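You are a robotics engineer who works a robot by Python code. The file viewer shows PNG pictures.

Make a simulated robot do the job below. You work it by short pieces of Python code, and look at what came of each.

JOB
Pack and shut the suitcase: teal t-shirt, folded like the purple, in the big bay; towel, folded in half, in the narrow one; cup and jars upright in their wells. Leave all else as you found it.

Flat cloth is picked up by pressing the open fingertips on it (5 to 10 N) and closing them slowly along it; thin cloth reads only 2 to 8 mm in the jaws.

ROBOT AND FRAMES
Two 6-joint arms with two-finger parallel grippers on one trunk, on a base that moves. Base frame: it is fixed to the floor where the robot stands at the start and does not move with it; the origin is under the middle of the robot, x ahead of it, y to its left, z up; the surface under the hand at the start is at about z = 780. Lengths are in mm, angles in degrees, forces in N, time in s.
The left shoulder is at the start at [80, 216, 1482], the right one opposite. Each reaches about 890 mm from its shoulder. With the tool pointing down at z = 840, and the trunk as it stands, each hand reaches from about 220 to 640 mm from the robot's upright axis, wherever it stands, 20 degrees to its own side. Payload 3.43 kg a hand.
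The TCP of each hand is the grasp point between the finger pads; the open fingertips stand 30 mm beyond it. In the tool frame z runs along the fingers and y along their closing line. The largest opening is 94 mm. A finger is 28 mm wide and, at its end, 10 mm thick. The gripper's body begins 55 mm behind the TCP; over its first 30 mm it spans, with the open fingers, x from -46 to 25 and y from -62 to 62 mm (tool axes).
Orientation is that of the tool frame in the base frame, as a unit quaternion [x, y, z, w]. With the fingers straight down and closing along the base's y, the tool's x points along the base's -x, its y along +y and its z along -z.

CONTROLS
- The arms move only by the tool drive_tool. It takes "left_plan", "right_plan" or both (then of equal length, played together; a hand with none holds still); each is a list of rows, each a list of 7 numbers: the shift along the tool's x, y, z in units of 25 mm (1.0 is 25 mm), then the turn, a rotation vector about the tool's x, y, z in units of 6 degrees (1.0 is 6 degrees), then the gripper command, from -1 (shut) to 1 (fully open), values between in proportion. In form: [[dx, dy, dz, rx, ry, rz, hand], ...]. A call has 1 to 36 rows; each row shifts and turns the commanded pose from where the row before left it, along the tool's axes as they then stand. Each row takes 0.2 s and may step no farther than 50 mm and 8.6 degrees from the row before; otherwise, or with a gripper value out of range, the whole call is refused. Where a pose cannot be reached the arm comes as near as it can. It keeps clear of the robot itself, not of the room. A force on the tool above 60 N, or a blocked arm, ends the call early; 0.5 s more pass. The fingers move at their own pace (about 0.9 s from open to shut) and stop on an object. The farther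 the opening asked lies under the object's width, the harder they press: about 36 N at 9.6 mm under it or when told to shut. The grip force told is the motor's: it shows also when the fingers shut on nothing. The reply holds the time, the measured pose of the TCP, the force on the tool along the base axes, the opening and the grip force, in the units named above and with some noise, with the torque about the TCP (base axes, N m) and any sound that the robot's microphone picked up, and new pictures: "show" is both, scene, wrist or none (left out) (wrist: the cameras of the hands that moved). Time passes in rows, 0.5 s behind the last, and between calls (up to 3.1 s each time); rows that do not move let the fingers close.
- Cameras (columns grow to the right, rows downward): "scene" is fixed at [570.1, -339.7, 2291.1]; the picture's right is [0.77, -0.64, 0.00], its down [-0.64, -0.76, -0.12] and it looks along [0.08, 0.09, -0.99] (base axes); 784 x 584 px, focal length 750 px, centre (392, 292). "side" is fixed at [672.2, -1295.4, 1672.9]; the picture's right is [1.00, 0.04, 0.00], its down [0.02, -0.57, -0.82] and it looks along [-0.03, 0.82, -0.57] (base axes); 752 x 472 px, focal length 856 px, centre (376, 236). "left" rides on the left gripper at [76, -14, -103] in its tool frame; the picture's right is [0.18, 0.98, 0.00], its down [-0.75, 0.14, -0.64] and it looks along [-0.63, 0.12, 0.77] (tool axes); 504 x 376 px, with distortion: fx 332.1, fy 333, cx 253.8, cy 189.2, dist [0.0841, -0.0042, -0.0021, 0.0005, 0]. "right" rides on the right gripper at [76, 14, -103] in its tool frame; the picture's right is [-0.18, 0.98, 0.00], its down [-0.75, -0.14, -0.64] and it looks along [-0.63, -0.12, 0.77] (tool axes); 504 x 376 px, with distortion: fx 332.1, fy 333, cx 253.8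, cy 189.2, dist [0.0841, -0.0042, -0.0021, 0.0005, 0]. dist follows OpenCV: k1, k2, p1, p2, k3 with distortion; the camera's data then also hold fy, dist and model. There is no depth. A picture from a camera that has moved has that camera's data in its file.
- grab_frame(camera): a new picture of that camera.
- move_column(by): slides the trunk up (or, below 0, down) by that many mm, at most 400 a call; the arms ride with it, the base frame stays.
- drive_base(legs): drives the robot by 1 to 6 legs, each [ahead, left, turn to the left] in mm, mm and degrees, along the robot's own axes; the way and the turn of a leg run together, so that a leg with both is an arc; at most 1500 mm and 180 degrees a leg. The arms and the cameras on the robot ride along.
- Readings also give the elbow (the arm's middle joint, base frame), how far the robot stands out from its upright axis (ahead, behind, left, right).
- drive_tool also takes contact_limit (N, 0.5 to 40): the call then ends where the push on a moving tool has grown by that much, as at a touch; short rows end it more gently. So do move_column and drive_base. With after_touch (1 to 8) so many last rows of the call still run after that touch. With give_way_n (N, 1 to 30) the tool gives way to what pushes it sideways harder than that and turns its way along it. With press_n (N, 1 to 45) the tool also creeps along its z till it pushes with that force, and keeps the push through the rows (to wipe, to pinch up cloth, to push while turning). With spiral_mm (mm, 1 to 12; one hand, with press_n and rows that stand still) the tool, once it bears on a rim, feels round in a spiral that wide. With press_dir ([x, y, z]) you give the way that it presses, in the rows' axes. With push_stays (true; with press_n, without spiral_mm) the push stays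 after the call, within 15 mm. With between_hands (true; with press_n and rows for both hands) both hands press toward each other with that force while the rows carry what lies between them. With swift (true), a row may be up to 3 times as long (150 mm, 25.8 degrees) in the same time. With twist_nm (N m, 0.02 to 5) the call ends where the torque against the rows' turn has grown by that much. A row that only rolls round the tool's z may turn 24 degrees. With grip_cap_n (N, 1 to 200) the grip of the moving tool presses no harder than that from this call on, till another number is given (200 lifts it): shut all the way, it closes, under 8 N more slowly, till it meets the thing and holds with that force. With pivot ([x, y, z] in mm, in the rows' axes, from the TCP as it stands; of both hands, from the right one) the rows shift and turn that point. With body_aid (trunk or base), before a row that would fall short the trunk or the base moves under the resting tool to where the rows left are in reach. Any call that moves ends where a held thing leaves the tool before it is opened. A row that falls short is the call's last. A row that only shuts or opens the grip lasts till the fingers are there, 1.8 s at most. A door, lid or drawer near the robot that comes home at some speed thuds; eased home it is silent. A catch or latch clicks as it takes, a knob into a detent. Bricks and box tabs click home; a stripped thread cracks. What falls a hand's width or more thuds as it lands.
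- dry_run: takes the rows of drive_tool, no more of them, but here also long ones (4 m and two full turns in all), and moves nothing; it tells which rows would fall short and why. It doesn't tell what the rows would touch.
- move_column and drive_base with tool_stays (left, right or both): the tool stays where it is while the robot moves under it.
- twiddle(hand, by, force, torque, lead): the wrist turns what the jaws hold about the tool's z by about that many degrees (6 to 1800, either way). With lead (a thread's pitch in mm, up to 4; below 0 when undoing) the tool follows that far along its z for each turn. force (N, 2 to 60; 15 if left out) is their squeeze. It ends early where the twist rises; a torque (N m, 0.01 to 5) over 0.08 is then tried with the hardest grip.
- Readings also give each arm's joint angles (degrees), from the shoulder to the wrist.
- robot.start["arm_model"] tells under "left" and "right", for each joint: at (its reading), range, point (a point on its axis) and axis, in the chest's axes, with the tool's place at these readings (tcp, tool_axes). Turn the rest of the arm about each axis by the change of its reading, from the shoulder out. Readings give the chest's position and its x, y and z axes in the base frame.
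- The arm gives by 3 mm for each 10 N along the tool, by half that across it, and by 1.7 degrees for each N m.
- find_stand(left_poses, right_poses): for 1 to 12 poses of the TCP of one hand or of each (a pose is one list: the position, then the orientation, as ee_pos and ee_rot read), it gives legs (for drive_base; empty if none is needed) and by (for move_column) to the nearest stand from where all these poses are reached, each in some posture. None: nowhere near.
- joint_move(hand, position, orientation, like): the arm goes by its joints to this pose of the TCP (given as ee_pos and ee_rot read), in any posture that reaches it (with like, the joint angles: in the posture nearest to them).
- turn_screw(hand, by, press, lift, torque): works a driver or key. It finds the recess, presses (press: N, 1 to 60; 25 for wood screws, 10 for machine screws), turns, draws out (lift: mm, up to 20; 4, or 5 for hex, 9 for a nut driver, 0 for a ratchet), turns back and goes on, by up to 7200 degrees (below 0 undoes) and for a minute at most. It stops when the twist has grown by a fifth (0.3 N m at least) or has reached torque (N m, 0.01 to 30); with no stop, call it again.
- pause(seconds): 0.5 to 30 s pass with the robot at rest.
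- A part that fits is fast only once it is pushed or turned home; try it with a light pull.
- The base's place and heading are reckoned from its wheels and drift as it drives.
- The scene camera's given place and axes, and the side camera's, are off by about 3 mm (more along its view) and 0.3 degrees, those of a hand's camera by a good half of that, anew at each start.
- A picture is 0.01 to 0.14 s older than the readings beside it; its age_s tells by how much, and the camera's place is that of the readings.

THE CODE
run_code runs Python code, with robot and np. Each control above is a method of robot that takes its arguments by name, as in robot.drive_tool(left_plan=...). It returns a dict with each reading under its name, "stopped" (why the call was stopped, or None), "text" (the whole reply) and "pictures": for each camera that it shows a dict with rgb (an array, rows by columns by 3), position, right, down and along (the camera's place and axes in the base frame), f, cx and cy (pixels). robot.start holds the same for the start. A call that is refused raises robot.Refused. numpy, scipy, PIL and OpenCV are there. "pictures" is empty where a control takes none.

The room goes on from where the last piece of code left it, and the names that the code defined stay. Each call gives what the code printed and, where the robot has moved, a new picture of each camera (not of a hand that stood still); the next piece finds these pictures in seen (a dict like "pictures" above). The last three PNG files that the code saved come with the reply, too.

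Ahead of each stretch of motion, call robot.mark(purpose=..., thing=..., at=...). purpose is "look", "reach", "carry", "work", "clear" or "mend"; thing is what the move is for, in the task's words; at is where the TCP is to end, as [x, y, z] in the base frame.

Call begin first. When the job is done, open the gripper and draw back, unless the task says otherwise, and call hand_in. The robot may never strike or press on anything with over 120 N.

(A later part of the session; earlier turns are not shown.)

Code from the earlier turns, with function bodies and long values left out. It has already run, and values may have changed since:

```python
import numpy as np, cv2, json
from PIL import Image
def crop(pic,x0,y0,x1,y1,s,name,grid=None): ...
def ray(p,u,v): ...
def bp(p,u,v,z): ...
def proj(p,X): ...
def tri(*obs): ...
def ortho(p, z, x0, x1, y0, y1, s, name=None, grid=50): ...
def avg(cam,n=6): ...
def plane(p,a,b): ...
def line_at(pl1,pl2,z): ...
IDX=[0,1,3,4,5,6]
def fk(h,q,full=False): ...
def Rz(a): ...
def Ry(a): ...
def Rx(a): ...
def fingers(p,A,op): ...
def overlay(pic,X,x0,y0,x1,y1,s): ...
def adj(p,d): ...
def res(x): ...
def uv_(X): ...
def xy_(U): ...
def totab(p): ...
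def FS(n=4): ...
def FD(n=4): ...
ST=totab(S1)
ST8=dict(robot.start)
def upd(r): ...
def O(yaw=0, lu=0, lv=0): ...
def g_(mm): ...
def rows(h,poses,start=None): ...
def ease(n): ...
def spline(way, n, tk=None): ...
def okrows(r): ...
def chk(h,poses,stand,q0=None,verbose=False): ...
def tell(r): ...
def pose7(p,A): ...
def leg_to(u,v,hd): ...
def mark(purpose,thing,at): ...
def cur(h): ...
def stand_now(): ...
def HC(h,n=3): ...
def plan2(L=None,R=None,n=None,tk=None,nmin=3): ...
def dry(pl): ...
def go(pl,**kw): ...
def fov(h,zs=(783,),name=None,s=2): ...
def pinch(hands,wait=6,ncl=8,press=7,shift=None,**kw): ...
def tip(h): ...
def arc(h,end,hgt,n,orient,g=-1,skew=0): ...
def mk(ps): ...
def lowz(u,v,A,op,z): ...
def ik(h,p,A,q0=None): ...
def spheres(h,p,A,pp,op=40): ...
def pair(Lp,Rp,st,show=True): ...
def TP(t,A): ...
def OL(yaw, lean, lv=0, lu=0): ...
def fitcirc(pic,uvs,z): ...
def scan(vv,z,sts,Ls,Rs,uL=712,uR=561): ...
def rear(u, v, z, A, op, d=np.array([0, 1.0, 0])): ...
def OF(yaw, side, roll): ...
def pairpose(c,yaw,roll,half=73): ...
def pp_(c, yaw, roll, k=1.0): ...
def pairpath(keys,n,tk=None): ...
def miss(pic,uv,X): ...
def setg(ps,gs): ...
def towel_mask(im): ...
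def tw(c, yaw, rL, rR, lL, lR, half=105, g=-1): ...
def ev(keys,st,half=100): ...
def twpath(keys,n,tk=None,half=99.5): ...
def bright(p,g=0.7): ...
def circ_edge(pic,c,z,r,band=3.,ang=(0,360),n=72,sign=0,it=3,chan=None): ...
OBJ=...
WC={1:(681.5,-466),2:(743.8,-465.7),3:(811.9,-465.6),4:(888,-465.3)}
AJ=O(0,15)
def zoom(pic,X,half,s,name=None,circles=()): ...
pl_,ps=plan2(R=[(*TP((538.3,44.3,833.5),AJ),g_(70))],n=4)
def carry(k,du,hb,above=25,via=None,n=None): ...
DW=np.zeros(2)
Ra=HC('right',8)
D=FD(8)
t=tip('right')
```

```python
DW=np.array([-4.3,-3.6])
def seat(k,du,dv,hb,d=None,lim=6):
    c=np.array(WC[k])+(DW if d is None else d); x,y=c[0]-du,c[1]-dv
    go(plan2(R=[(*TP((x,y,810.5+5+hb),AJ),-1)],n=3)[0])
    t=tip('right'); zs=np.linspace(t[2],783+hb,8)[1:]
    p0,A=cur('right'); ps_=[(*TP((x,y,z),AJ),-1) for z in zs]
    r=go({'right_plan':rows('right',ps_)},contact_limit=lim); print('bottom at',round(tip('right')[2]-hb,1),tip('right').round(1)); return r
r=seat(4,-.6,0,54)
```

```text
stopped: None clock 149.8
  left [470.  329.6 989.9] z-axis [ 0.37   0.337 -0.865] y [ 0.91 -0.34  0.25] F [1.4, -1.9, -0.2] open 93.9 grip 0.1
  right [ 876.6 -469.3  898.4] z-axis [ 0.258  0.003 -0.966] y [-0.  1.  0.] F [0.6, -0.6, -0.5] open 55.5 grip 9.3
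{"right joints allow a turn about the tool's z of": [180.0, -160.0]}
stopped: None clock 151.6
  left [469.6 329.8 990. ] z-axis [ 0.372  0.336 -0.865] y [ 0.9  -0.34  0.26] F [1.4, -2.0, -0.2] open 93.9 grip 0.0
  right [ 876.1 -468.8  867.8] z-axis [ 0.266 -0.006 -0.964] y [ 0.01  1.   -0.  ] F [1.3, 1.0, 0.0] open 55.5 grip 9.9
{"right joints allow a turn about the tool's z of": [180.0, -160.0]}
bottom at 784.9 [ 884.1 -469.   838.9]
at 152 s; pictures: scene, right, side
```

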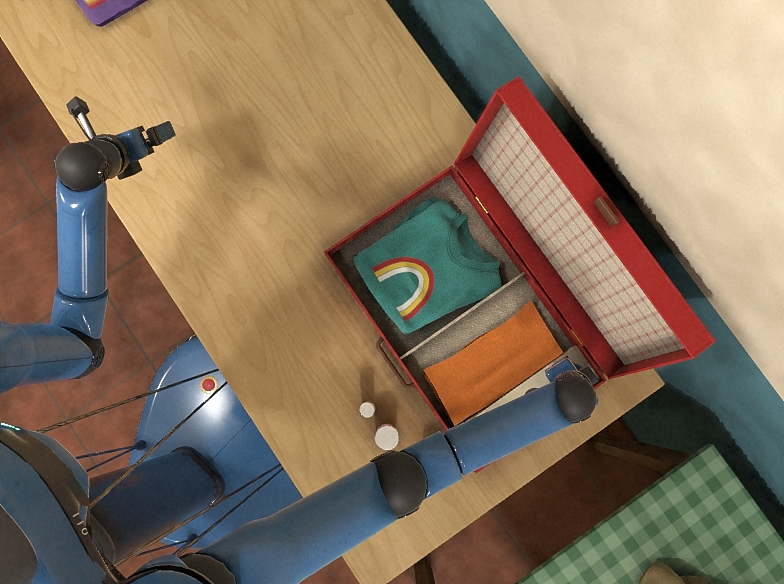

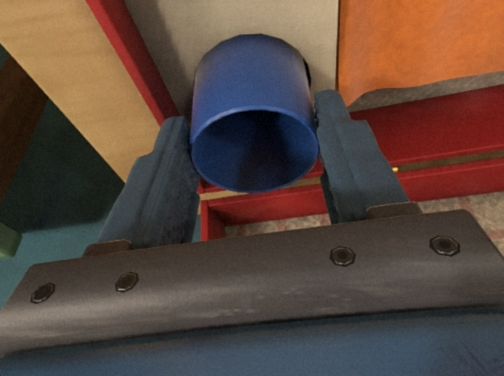

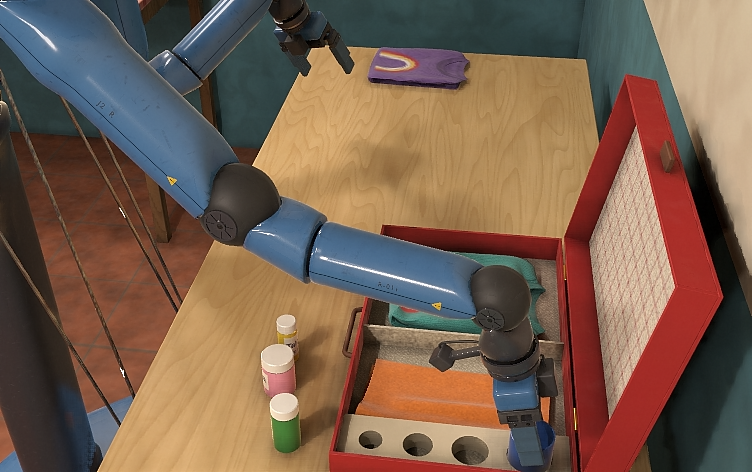

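```python
def rep(c): return np.array([c[0]+0.6+0.0096*(c[1]-45), c[1]-0.9-0.0077*(c[0]-537)])
def release_to(op_rel,c_next,z_next,op_next,thing,prev,top):
    t=tip('right')
    mark('clear',prev,(t[0]-8,t[1],top+50))
    p0,A=cur('right')
    go({'right_plan':[[0,0,0,0,0,0,g_(op_rel)]]})
    way=[(*TP((t[0]-2,t[1],top+22),AJ),g_(op_rel)),(*TP((t[0]-40,t[1]+(c_next[1]-t[1])*.12,top+42),AJ),g_(op_rel)),(*TP((c_next[0]+30,c_next[1]+(t[1]-c_next[1])*.08,895),AJ),g_(op_next)),(*TP((c_next[0]+3,c_next[1],z_next),AJ),g_(op_next))]
    pl_,ps=plan2(R=way,nmin=14); r=dry(pl_)
    if 'every row' in r['text']:
        mark('reach',thing,(c_next[0]-4,c_next[1],855)); go(pl_)
cP=rep(OBJ['pink'][0]); print(cP)
release_to(67,cP,870,57,'pink jar','cup',855)
Ra=HC('right',6)
fit=circ_edge(Ra,cP,844,22.7,sign=-1,band=3); print(fit)
zoom(Ra,(*cP,830),130,4,'a.png',[(fit[0],844,fit[1],(255,0,0))]);
```

```text
[ 529.81008 -361.06997]
stopped: None clock 152.4
  left [470.1 329.5 989.9] z-axis [ 0.37   0.337 -0.865] y [ 0.91 -0.34  0.25] F [1.4, -2.0, -0.3] open 93.9 grip 0.1
  right [ 876.7 -468.7  866.3] z-axis [ 0.262 -0.006 -0.965] y [ 0.01  1.   -0.  ] F [1.0, 0.0, -2.0] open 67.3 grip 0.0
{'left_mean force': [1.36, -1.92, -0.23], 'right_mean force': [1.4, 0.65, -1.06], "right joints allow a turn about the tool's z of": [180.0, -160.0]}
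14 rows; dry: every row is in reach
stopped: None clock 155.7
  left [469.7 329.7 990. ] z-axis [ 0.37   0.337 -0.865] y [ 0.91 -0.34  0.25] F [1.2, -1.9, -0.3] open 93.9 grip 0.1
  right [ 524.5 -361.5  899.3] z-axis [ 0.26  -0.001 -0.966] y [ 0.  1. -0.] F [-0.7, -0.4, 0.3] open 58.1 grip 0.0
{"right joints allow a turn about the tool's z of": [170.0, -170.0]}
(array([ 528.35, -357.8 ]), np.float64(45.89), 0.52, 56)
at 156 s; pictures: scene, right, side, a.png
```

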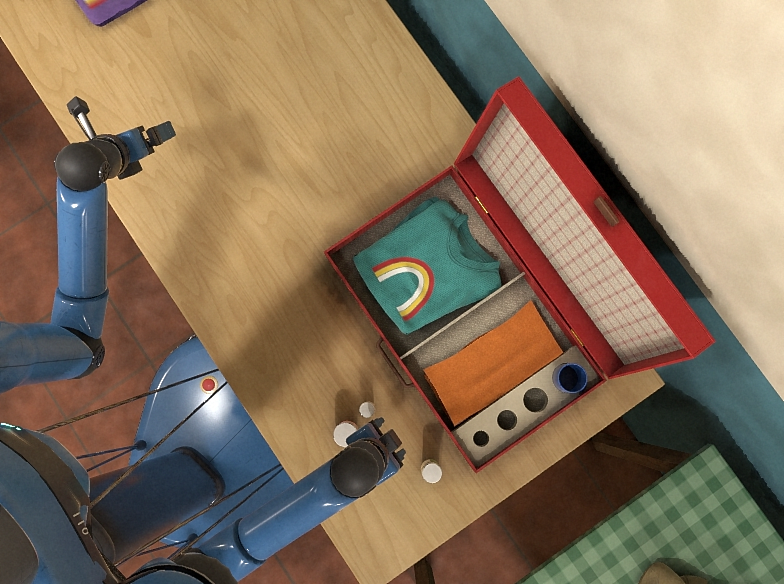

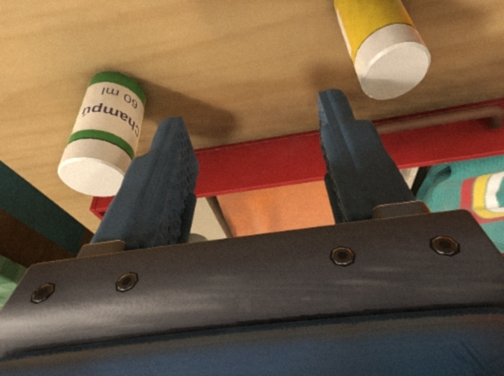

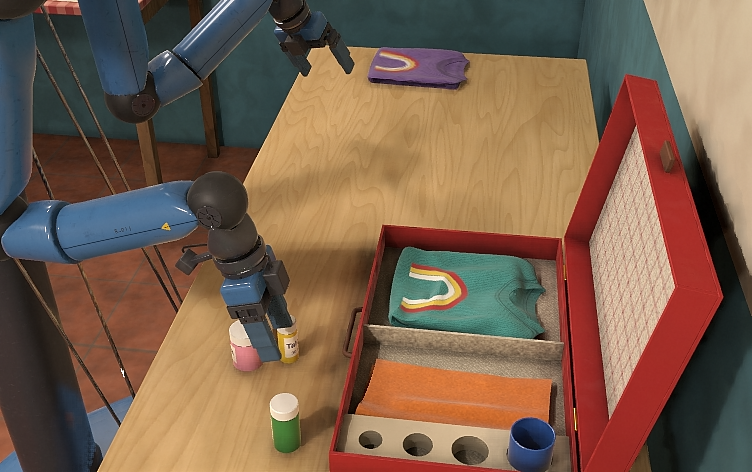

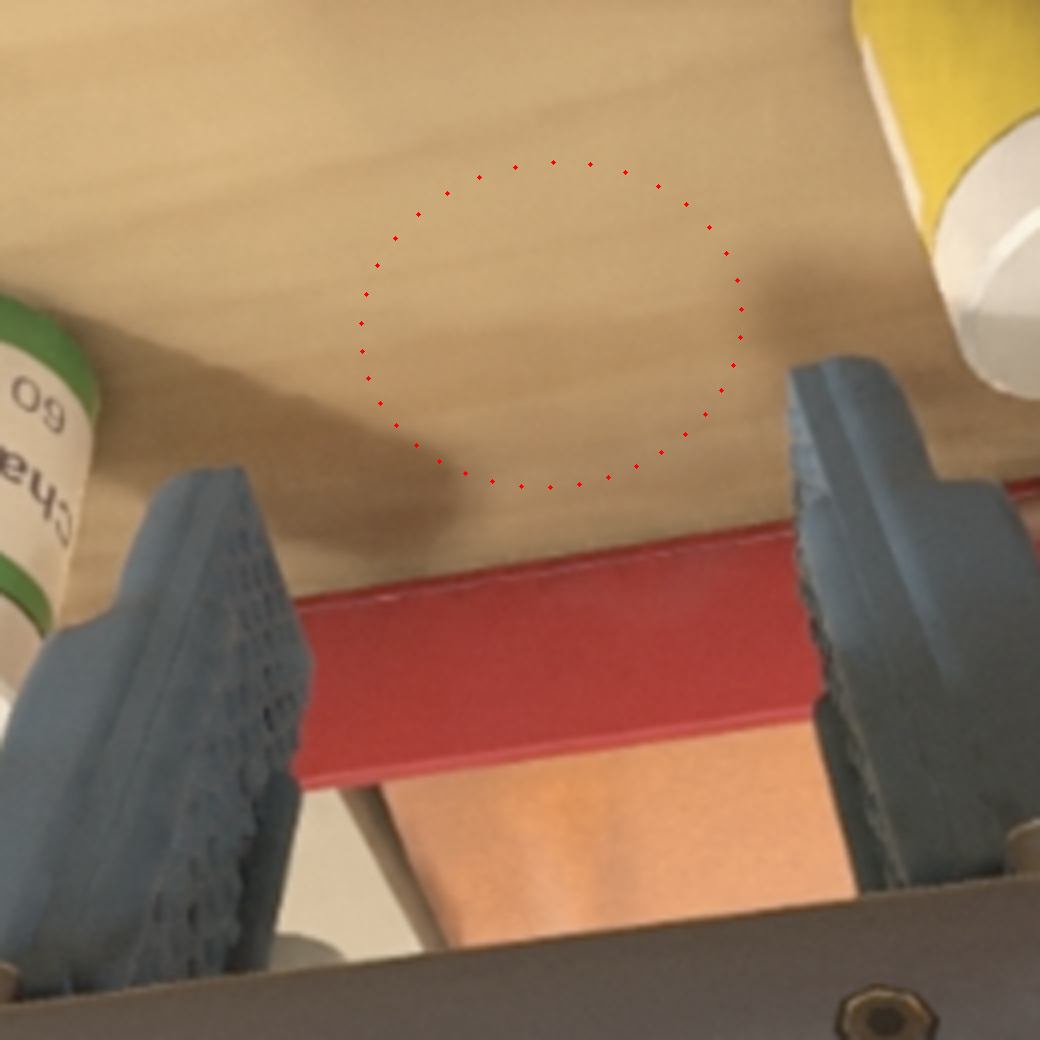

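```python
S=FS(8);D=FD(8)
print(tri((S,345,434),(D,243,331)))
print('green',circ_edge(S,(567,-460.7),857,18,sign=-1),'yellow',circ_edge(S,(531.4,-295.5),852,14,sign=-1))
crop(S,310,380,460,500,7,'a.png',10);crop(D,200,270,330,460,5,'b.png',10)
print(ST8['text'])
p0=np.array([876.7,-468.7,866.3]); t=p0+30*AJ[:,2]; c_next=cP; top=855
way=[(p0,AJ,0),(*TP((t[0]-2,t[1],top+22),AJ),0),(*TP((t[0]-40,t[1]+(c_next[1]-t[1])*.12,top+42),AJ),0),(*TP((c_next[0]+30,c_next[1]+(t[1]-c_next[1])*.08,895),AJ),0),(*TP((c_next[0]+3,c_next[1],870),AJ),0)]
pp=spline(way,14)
for (p,A,g),(e,q,j) in zip(pp,chk('right',pp,stand_now())): print((p+30*A[:,2]).round(),q.round()[IDX],j[3].round())
```

```text
(array([ 470.7, -311.2,  837.7]), [0.9, 0.9])
green (array([ 566.99, -461.26]), np.float64(35.94), 0.28, 72) yellow (array([ 532.16, -295.37]), np.float64(28.73), 0.38, 72)
clock: 155.7
left_ee_pos: [501.9, 275.0, 990.0]
left_ee_rot: [0.804, 0.535, 0.259, -0.014]
left_wrist_force: [1.2, -1.9, -0.3]
left_ft_torque: [0.47, -0.24, 0.04]
left_opening: 93.9
left_gripper_force: 0.1
left_joint angles: [30.8, -3.9, 0.0, 128.3, 0.0, -94.4, -149.3]
left_elbow: [192.0, 46.0, 1018.0]
right_ee_pos: [489.0, -418.2, 899.3]
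right_ee_rot: [0.049, 0.99, -0.007, 0.131]
right_wrist_force: [-0.7, -0.4, 0.3]
right_ft_torque: [0.2, -0.1, 0.19]
right_opening: 58.1
right_gripper_force: 0.0
right_joint angles: [11.6, -22.0, 0.0, 130.3, 0.0, -93.2, -0.3]
right_elbow: [124.0, -381.0, 1033.0]
right joints allow a turn about the tool's z of: [170.0, -170.0]
trunk travel left (down, up): [-714.0, 126.0]
robot x, y, heading: [123.5, -184.8, 5.5]
stands out: [490.0, 400.0, 490.0, 340.0]
chest position: [124.2, -184.3, 1382.3]
chest axes: [[0.9951, 0.0993, 0.0], [-0.0993, 0.9951, 0.0], [0.0, 0.0, 1.0]]
[ 884. -469.  855.] [ 22.  39.  49.   3. -74. -11.] [ 512. -409. 1125.]
[ 883. -469.  875.] [ 22.  38.  55.   3. -78. -11.] [ 509. -408. 1122.]
[ 866. -463.  891.] [ 22.  35.  64.   3. -84. -11.] [ 491. -404. 1106.]
[ 834. -452.  897.] [ 21.  29.  76.   3. -89. -10.] [ 461. -396. 1082.]
[ 800. -442.  897.] [ 21.  23.  85.   2. -93.  -9.] [ 430. -389. 1062.]
[ 762. -430.  897.] [ 20.  16.  94.   2. -96.  -8.] [ 395. -382. 1046.]
[ 722. -418.  897.] [ 20.  10. 103.   2. -98.  -8.] [ 358. -374. 1032.]
[ 682. -406.  897.] [  19.    4.  111.    2. -100.   -7.] [ 320. -368. 1024.]
[ 644. -395.  896.] [  17.   -2.  118.    2. -101.   -6.] [ 283. -363. 1019.]
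[ 610. -385.  896.] [  16.   -8.  123.    1. -101.   -5.] [ 248. -359. 1018.]
[ 581. -376.  895.] [  15.  -12.  128.    1. -100.   -3.] [ 218. -357. 1021.]
[ 558. -369.  895.] [ 14. -16. 131.   1. -99.  -2.] [ 193. -357. 1024.]
[ 543. -364.  882.] [ 12. -20. 131.   0. -96.  -1.] [ 172. -358. 1029.]
[ 533. -361.  870.] [ 12. -22. 130.   0. -93.  -0.] [ 159. -360. 1032.]
at 156 s; pictures: a.png, b.png
```

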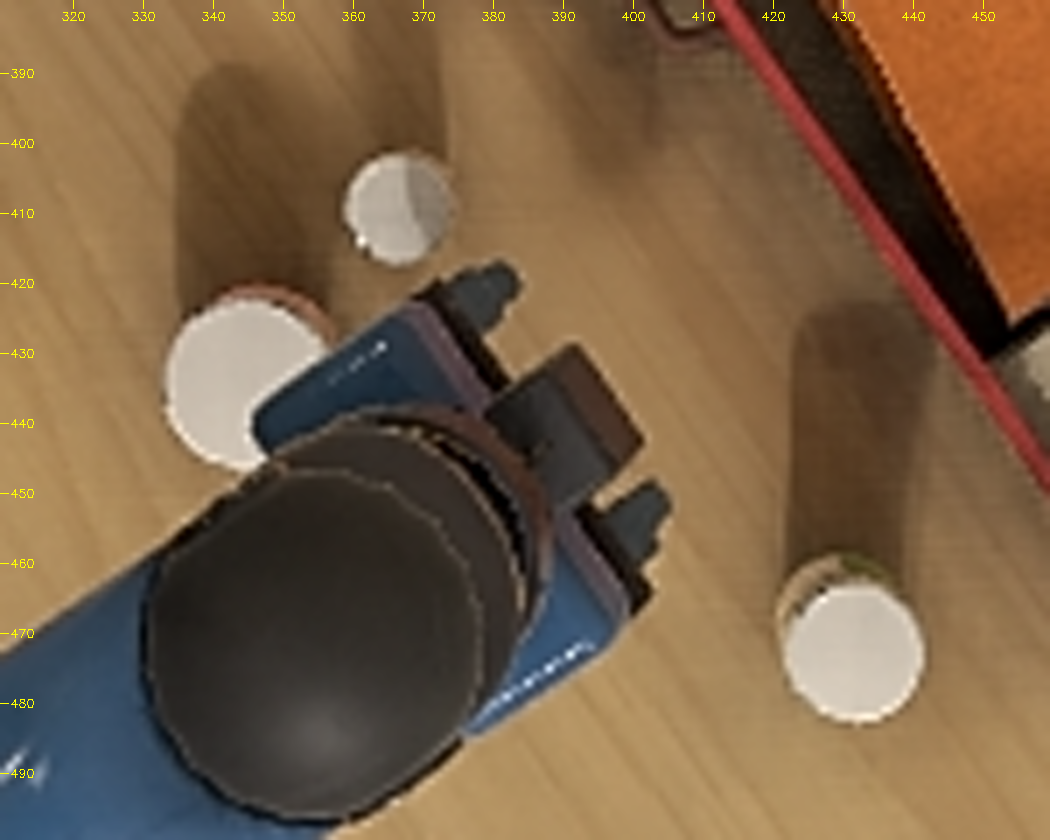

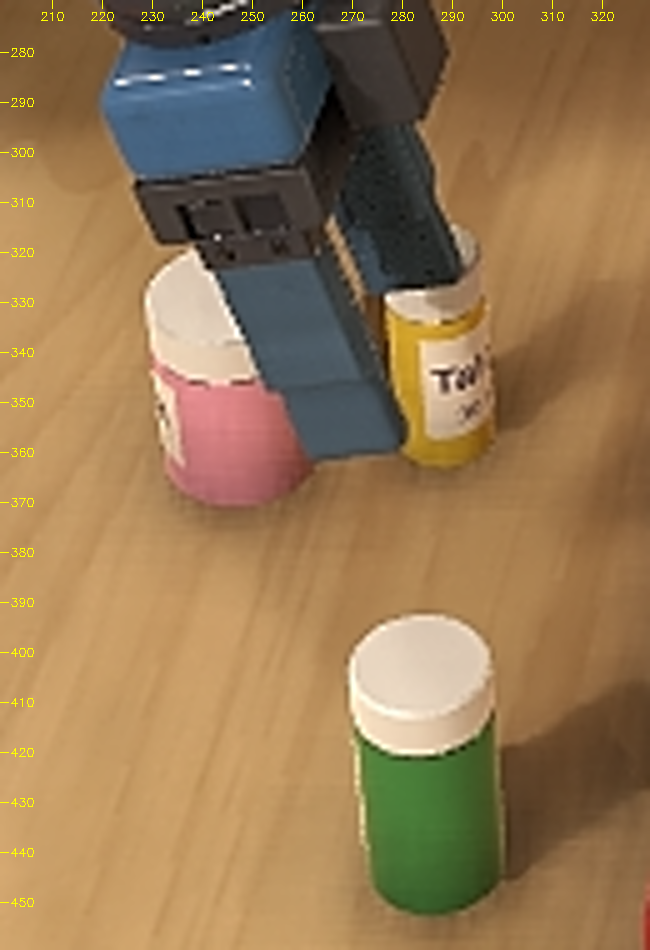

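```python
f1=circ_edge(S,(470.5,-310.5),844.5,22.7,sign=-1,band=4); print(f1)
cP=rep(f1[0]); print(cP)
o=chk('right',[TP((cP[0]+3,cP[1],z),AJ) for z in(824,870,908)],stand_now()); print([(round(e),q.round()[IDX].tolist(),j[3].round().tolist()) for e,q,j in o])
way=[(*TP((503,-337,876),AJ),g_(60)),(*TP((cP[0]+3,cP[1],866),AJ),g_(62))]
pl_,ps=plan2(R=way,n=5); r=dry(pl_)
r2=robot.dry_run(right_plan=rows('right',[ps['right'][-1],(*TP((cP[0]+3,cP[1],824),AJ),0),(*TP((cP[0]+6,cP[1]-3,908),AJ),0)])); print(r2['text'])
if 'every row' in r['text']:
    mark('reach','pink jar',(cP[0]-4,cP[1],853)); go(pl_)
    Ra=HC('right',6)
    fit=circ_edge(Ra,cP,844,22.7,sign=-1,band=4); print(fit)
    zoom(Ra,(*cP,830),130,4,'a.png',[(fit[0],844,fit[1],(255,0,0))]);
```

```text
(array([ 471.08, -311.27]), np.float64(44.78), 0.37, 69)
[ 468.259808 -311.662416]
[(0, [-6.0, -32.0, 128.0, -5.0, -82.0, 18.0], [106.0, -409.0, 1056.0]), (0, [-6.0, -32.0, 136.0, -5.0, -90.0, 17.0], [109.0, -408.0, 1054.0]), (0, [-6.0, -30.0, 142.0, -5.0, -98.0, 17.0], [117.0, -405.0, 1050.0])]
5 rows; dry: every row is in reach
every row is in reach
stopped: None clock 157.2
  left [469.8 329.7 990. ] z-axis [ 0.37   0.337 -0.865] y [ 0.91 -0.34  0.25] F [1.3, -2.0, -0.3] open 93.9 grip 0.1
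  right [ 462.5 -312.   895.6] z-axis [ 0.26  -0.001 -0.966] y [ 0.  1. -0.] F [1.8, -0.3, -2.8] open 61.2 grip 0.0
{"right joints allow a turn about the tool's z of": [150.0, -190.0]}
(array([ 469.59, -314.54]), np.float64(46.22), 0.79, 49)
at 157 s; pictures: scene, right, side, a.png
```

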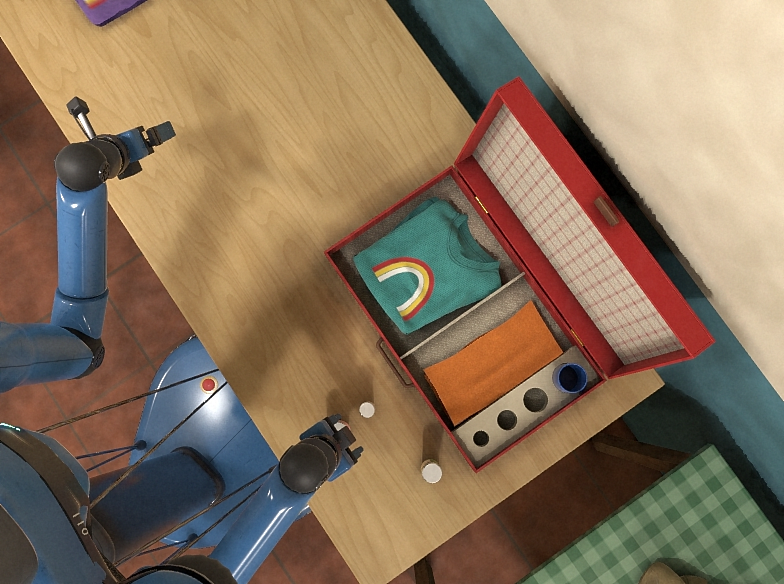

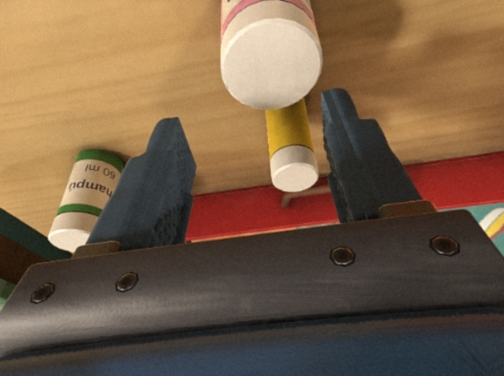

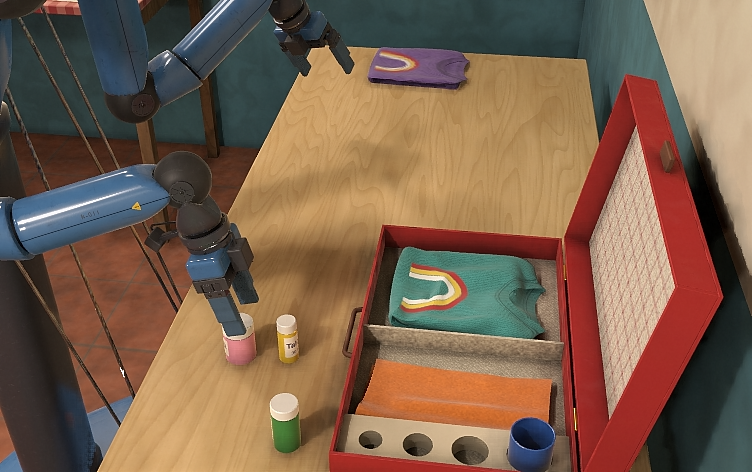

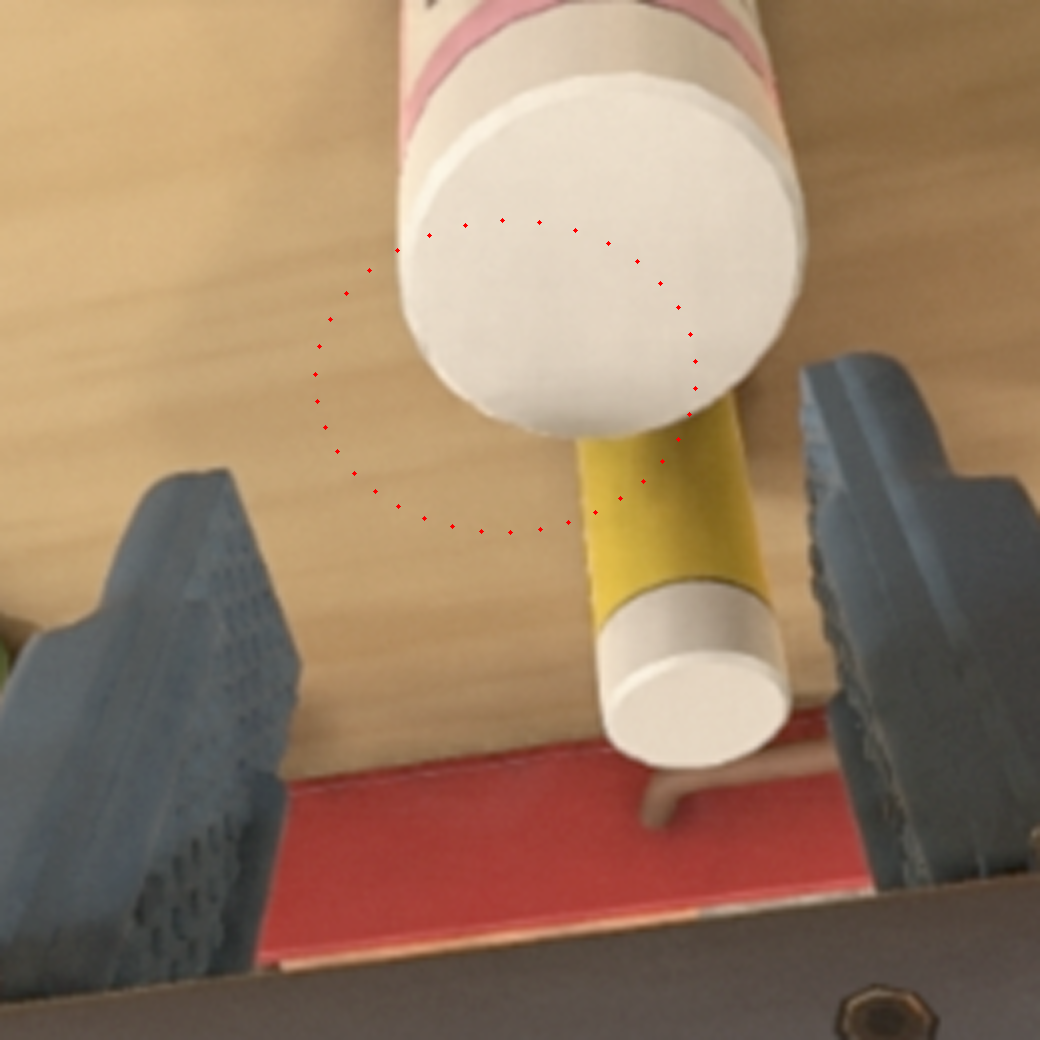

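```python
c=bp(Ra,(602/4-.5+max(0,int(proj(Ra,(*cP,830))[0]-130))),255/4-.5,844); 
fit=circ_edge(Ra,c[:2],843.5,22.7,sign=-1,band=4,ang=(-100,100)); print(c,fit)
tell(robot.pause(seconds=1))
Ra=HC('right',6)
fit=circ_edge(Ra,fit[0],843.5,22.7,sign=-1,band=4,ang=(-100,100)); print(fit)
zoom(Ra,(*fit[0],830),130,4,'a.png',[(fit[0],843.5,fit[1],(255,0,0))]);
D=FD(4); print('side',circ_edge(D,fit[0]+[2.8,0.4],844.5,22.7,band=3))
```

```text
[ 453.12063576 -300.55400951  844.        ] (array([ 457.01, -301.21]), np.float64(45.05), 0.1, 72)
stopped: None clock 158.2
  left [469.8 329.7 989.9] z-axis [ 0.37   0.337 -0.865] y [ 0.91 -0.34  0.25] F [1.2, -2.0, -0.3] open 93.9 grip 0.1
  right [ 462.8 -312.   895.6] z-axis [ 0.258 -0.001 -0.966] y [ 0.  1. -0.] F [1.8, -0.4, -2.8] open 61.2 grip 0.0
{'left_mean force': [1.35, -1.9, -0.21], 'right_mean force': [1.83, -0.33, -2.83]}
(array([ 457.02, -301.22]), np.float64(45.02), 0.1, 72)
side (array([ 459.24, -302.07]), np.float64(46.86), 0.76, 56)
at 158 s; pictures: scene, side, a.png
```

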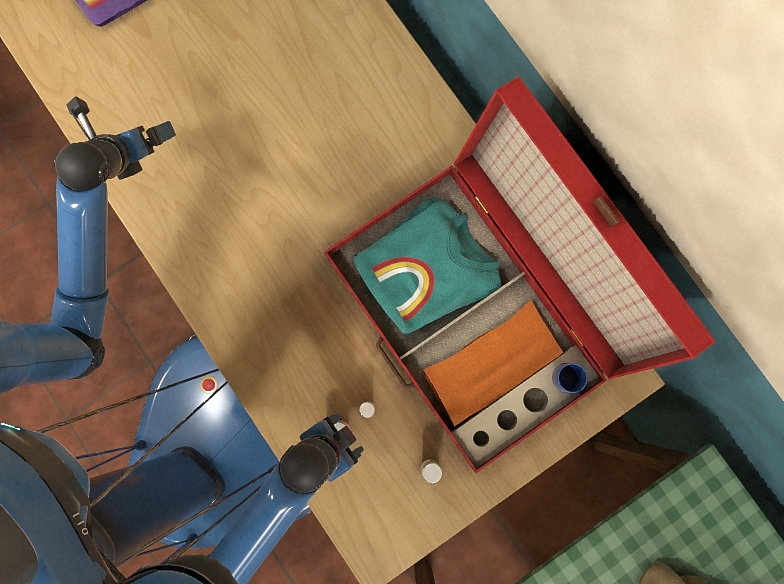

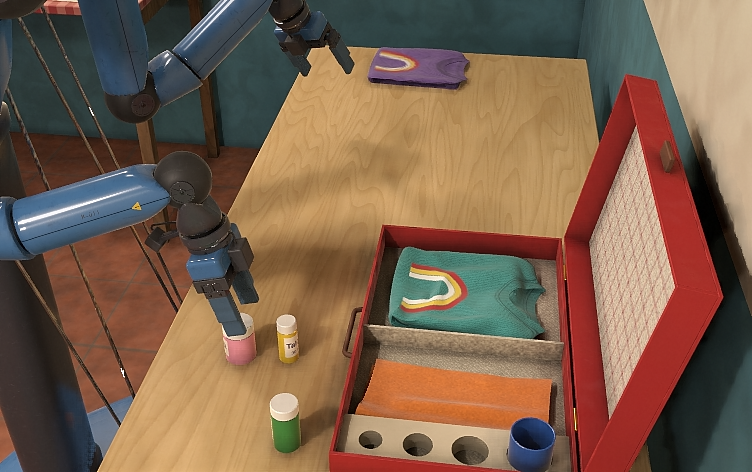

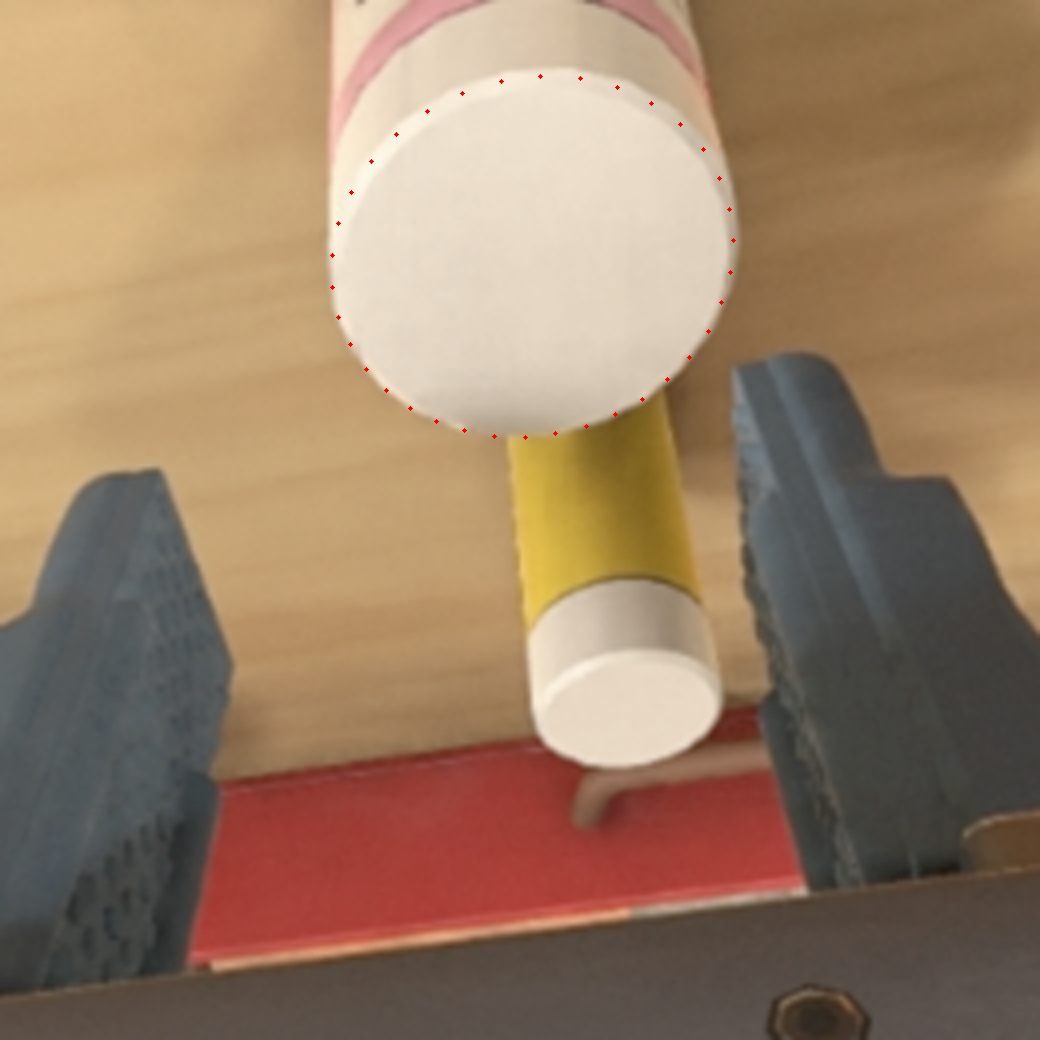

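```python
print(OBJ,WC,DW)
print(cur('right'),tip('right'))
```

```text
{'cup': ((537.5, 45.2), 851, 4), 'pink': ((533.1, -360.2), 845, 3), 'green': ((567, -460.7), 857.5, 2), 'yellow': ((531.4, -295.5), 852.5, 1)} {1: (681.5, -466), 2: (743.8, -465.7), 3: (811.9, -465.6), 4: (888, -465.3)} [-4.3 -3.6]
(array([ 462.84868481, -311.96341931,  895.6       ]), array([[-9.66083495e-01,  1.31792812e-03,  2.58226536e-01],
       [ 9.83855531e-04,  9.99998504e-01, -1.42293492e-03],
       [-2.58228025e-01, -1.12061634e-03, -9.66083346e-01]])) [ 470.59548091 -312.00610736  866.61749962]
at 158 s; pictures: none, as the robot has not moved
```

```python
hc=HC('right',3); sc=FS(); sd=FD()
Image.fromarray(cv2.resize(bright(hc)['rgb'],None,fx=2,fy=2,interpolation=cv2.INTER_CUBIC)).save('a.png')
print(circ_edge(hc,(457,-301.2),843.5,22.7,band=2.5,ang=(-100,100),sign=-1))
ortho(sc,845,330,1100,-620,60,1.3,'b.png')
Image.fromarray(cv2.resize(sd['rgb'],None,fx=1.5,fy=1.5,interpolation=cv2.INTER_CUBIC)).save('c.png')
print(robot.start.keys())
```

```text
(array([ 456.99, -301.21]), np.float64(45.07), 0.09, 72)
dict_keys(['stopped', 'text', 'clock', 'left_ee_pos', 'left_ee_rot', 'left_wrist_force', 'left_ft_torque', 'left_opening', 'left_gripper_force', 'left_joint angles', 'left_elbow', 'right_ee_pos', 'right_ee_rot', 'right_wrist_force', 'right_ft_torque', 'right_opening', 'right_gripper_force', 'right_joint angles', 'right_elbow', 'trunk travel left (down, up)', 'robot x, y, heading', 'stands out', 'chest position', 'chest axes', 'pictures', 'arm_model'])
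at 158 s; pictures: a.png, b.png, c.png
```

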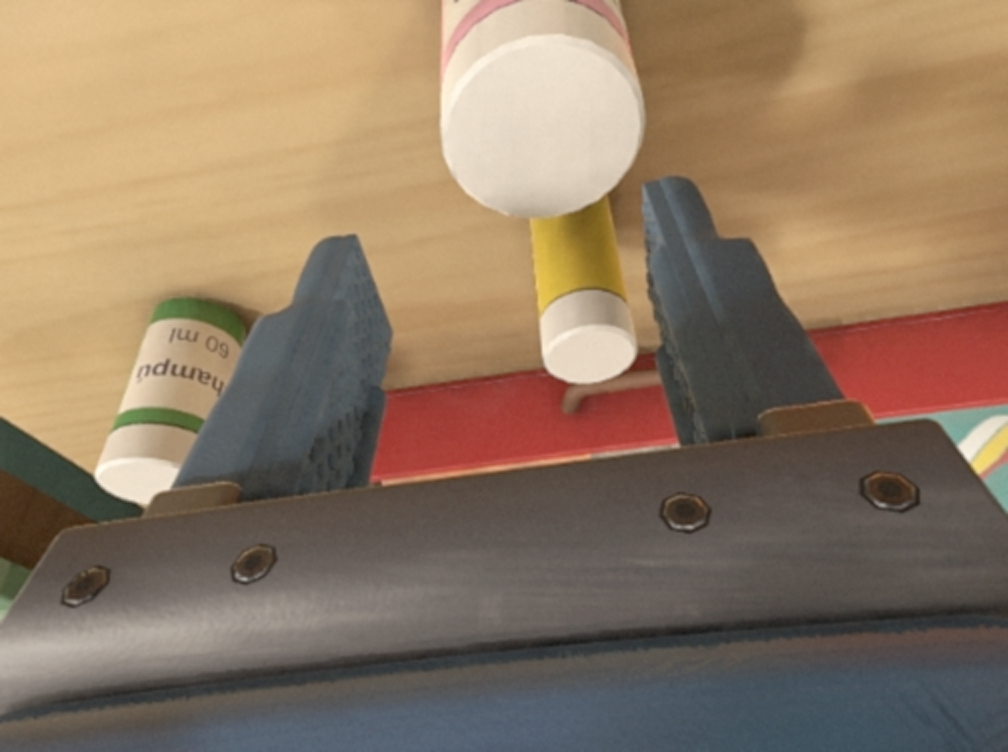

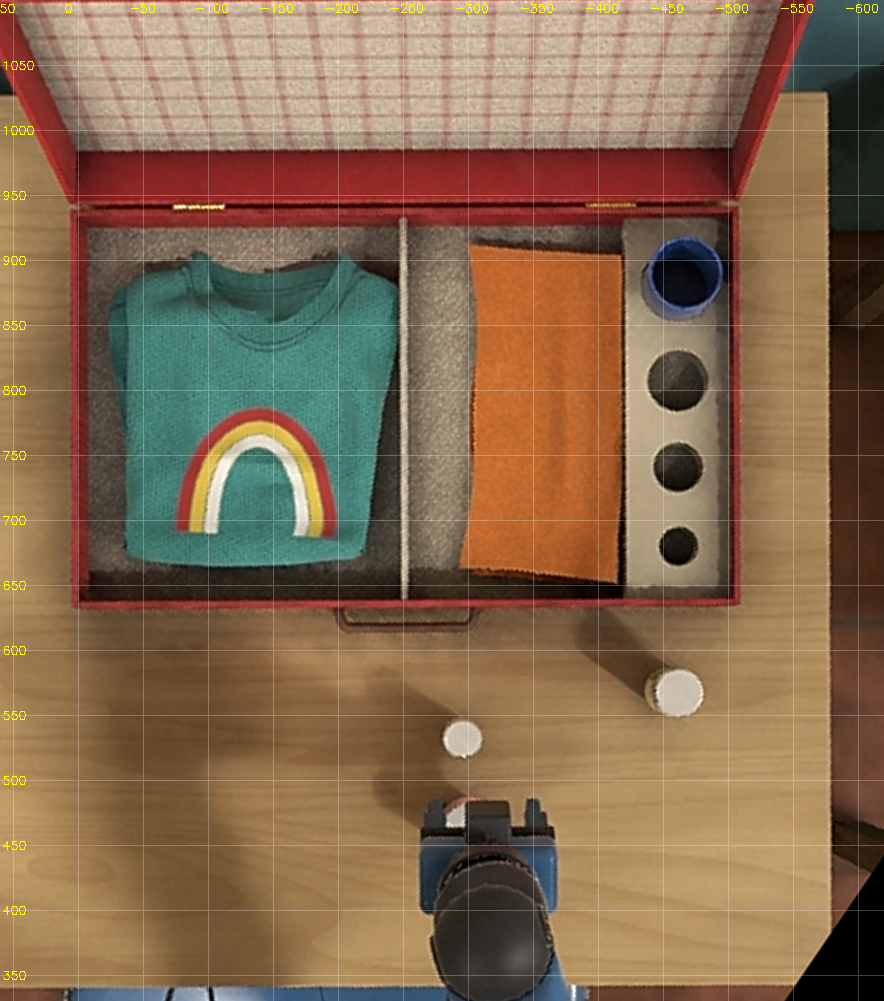

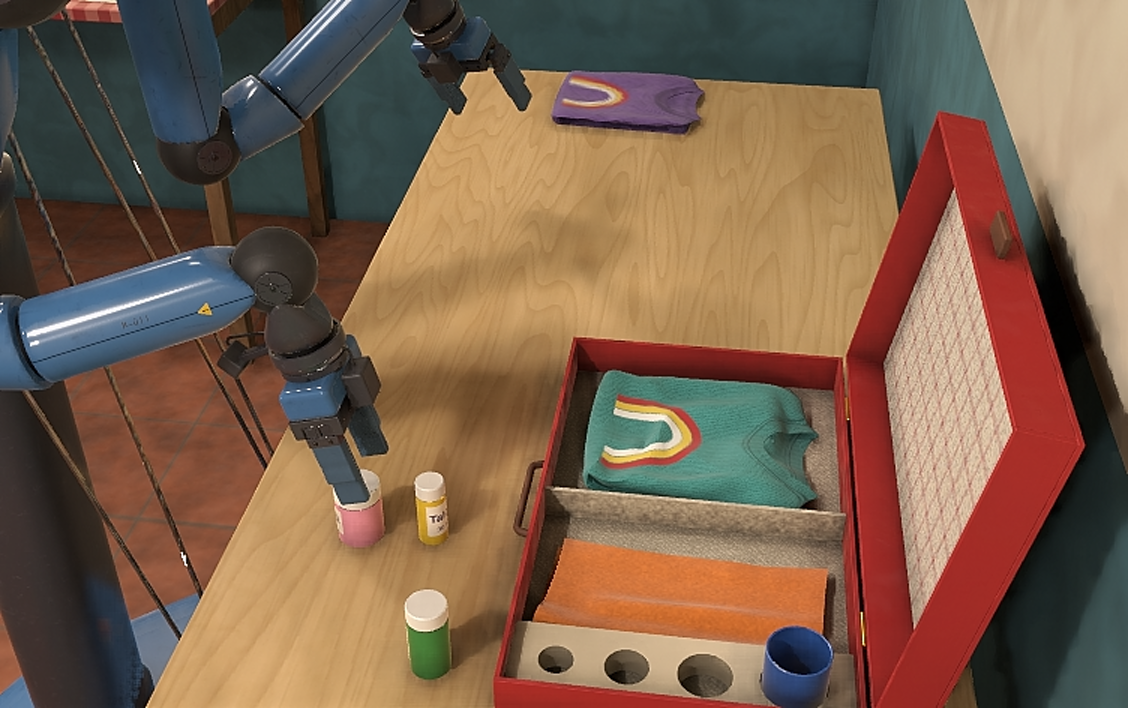

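```python
cP=np.array([456.8,-301.2])
way=[(*TP((463,-302,857),AJ),g_(62)),(*TP((460,-301.2,842),AJ),g_(62)),(*TP((459.8,-301.2,824),AJ),g_(62))]
pl_,ps=plan2(R=way,nmin=6)
for p,A,g in ps['right']: print((p+30*A[:,2]).round(1))
r=dry(pl_)
if 'every row' in r['text']:
    mark('reach','pink jar',(452,-301,853)); go(pl_)
    hc=HC('right',3)
    print(circ_edge(hc,(457,-301.2),843.5,22.7,band=2.5,ang=(-100,100),sign=-1))
    print(tip('right'))
```

```text
[ 467.5 -307.4  864. ]
[ 463.5 -302.3  858.3]
[ 460.8 -301.4  848.8]
[ 459.9 -301.2  838. ]
[ 459.8 -301.2  829.3]
[ 459.8 -301.2  824. ]
6 rows; dry: every row is in reach
stopped: None clock 159.7
  left [469.9 329.7 989.9] z-axis [ 0.37   0.337 -0.865] y [ 0.91 -0.34  0.25] F [1.3, -1.9, -0.1] open 93.9 grip 0.1
  right [ 452.1 -300.4  852.3] z-axis [ 0.258 -0.001 -0.966] y [ 0.  1. -0.] F [1.1, 1.1, -2.4] open 61.2 grip 0.0
{"right joints allow a turn about the tool's z of": [150.0, -190.0]}
(array([ 457.68, -300.84]), np.float64(43.28), 0.16, 64)
[ 459.81175333 -300.40303795  823.31749962]
at 160 s; pictures: scene, right, side
```

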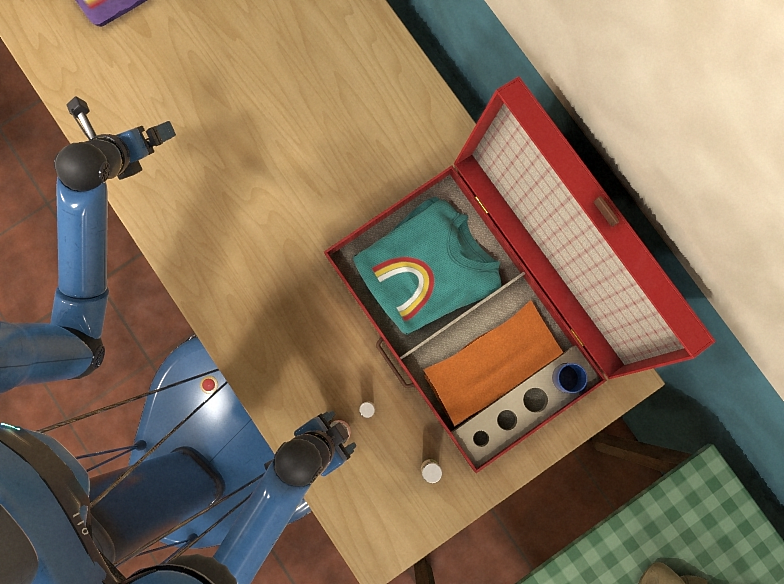

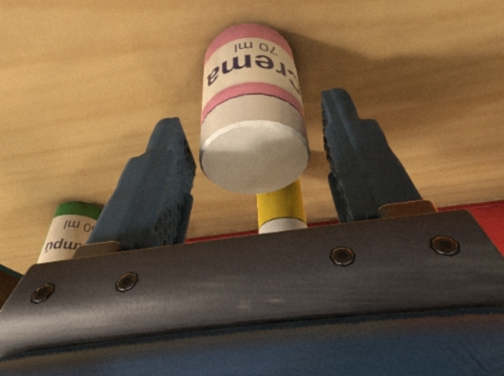

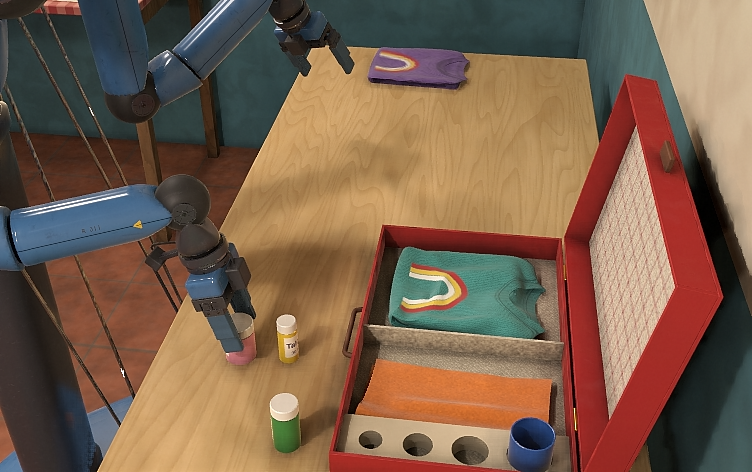

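```python
r=go({'right_plan':[[0,0,0,0,0,0,-1]]},grip_cap_n=16)
hc=HC('right',3)
t=tip('right'); print(t)
for z in (843.5,844.5): print(z,circ_edge(hc,(457,-300.6),z,22.4,band=2.5,ang=(-100,100),sign=-1))
zoom(hc,(457,-300.6,830),130,4,'a.png',circles=[((457,-300.5),844,45.3,(255,0,0)),((457,-300.5),780.5,45,(0,255,0))]);
du=457.0-t[0]; hb=t[2]-780.3
c=np.array(WC[3])+np.array([-4.3,-3.0]); e=np.array([c[0]-du,c[1],810.5+25+hb])
via=[(t[0]+3,t[1]-5,t[2]+35),(t[0]+45,t[1]-50,t[2]+85),(620,-420,hb+872),(c[0]-du-45,c[1]+4,hb+858)]
pl_,ps=plan2(R=[(*TP(x,AJ),-1) for x in via]+[(*TP(e,AJ),-1)],nmin=14)
for p,A,g in ps['right']:
    x=p+30*A[:,2]; b=np.array([x[0]+du,x[1],x[2]-hb]); print(b.round(1), 'dY',round(np.linalg.norm(b[:2]-rep((532,-295.4)))-22.7-14.5,1),'dG',round(np.linalg.norm(b[:2]-rep((567,-461)))-22.7-18.5,1))
r=dry(pl_)
```

```text
stopped: None clock 161.4
  left [469.9 329.7 990. ] z-axis [ 0.37   0.337 -0.865] y [ 0.91 -0.34  0.25] F [1.3, -1.9, -0.3] open 93.9 grip 0.0
  right [ 452.4 -300.3  852.4] z-axis [ 0.256 -0.002 -0.967] y [ 0.  1. -0.] F [1.3, 0.9, -3.0] open 45.2 grip 13.9
{'left_mean force': [1.37, -1.87, -0.24], 'right_mean force': [0.86, 0.98, -3.27], "right joints allow a turn about the tool's z of": [150.0, -190.0]}
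[ 460.0528781  -300.37664693  823.40221079]
843.5 (array([ 457.69, -301.01]), np.float64(43.89), 0.18, 61)
844.5 (array([ 456.51, -300.84]), np.float64(43.38), 0.17, 61)
[ 457.7 -301.7  797. ] dY 34.6 dG 150.6
[ 460.6 -306.2  818.1] dY 32.3 dG 145.2
[ 472.2 -320.4  842.4] dY 24.8 dG 126.9
[ 494.6 -343.8  862.9] dY 21.6 dG 95.4
[ 521.7 -365.8  867.8] dY 32.7 dG 63.5
[ 556.7 -388.9  870.4] dY 59.4 dG 32.2
[ 595.9 -410.5  871.8] dY 95.0 dG 20.2
[ 635.  -427.4  871.7] dY 131.2 dG 39.0
[ 674.4 -442.2  869.6] dY 168.6 dG 72.3
[ 712.2 -454.1  865.8] dY 204.4 dG 108.5
[ 745.6 -462.   861. ] dY 235.3 dG 141.7
[ 773.1 -465.9  854.9] dY 259.7 dG 169.2
[ 793.9 -467.9  844. ] dY 278.1 dG 190.0
[ 807.6 -468.6  835.5] dY 290.1 dG 203.7
14 rows; dry: every row is in reach
at 161 s; pictures: scene, right, side, a.png
```

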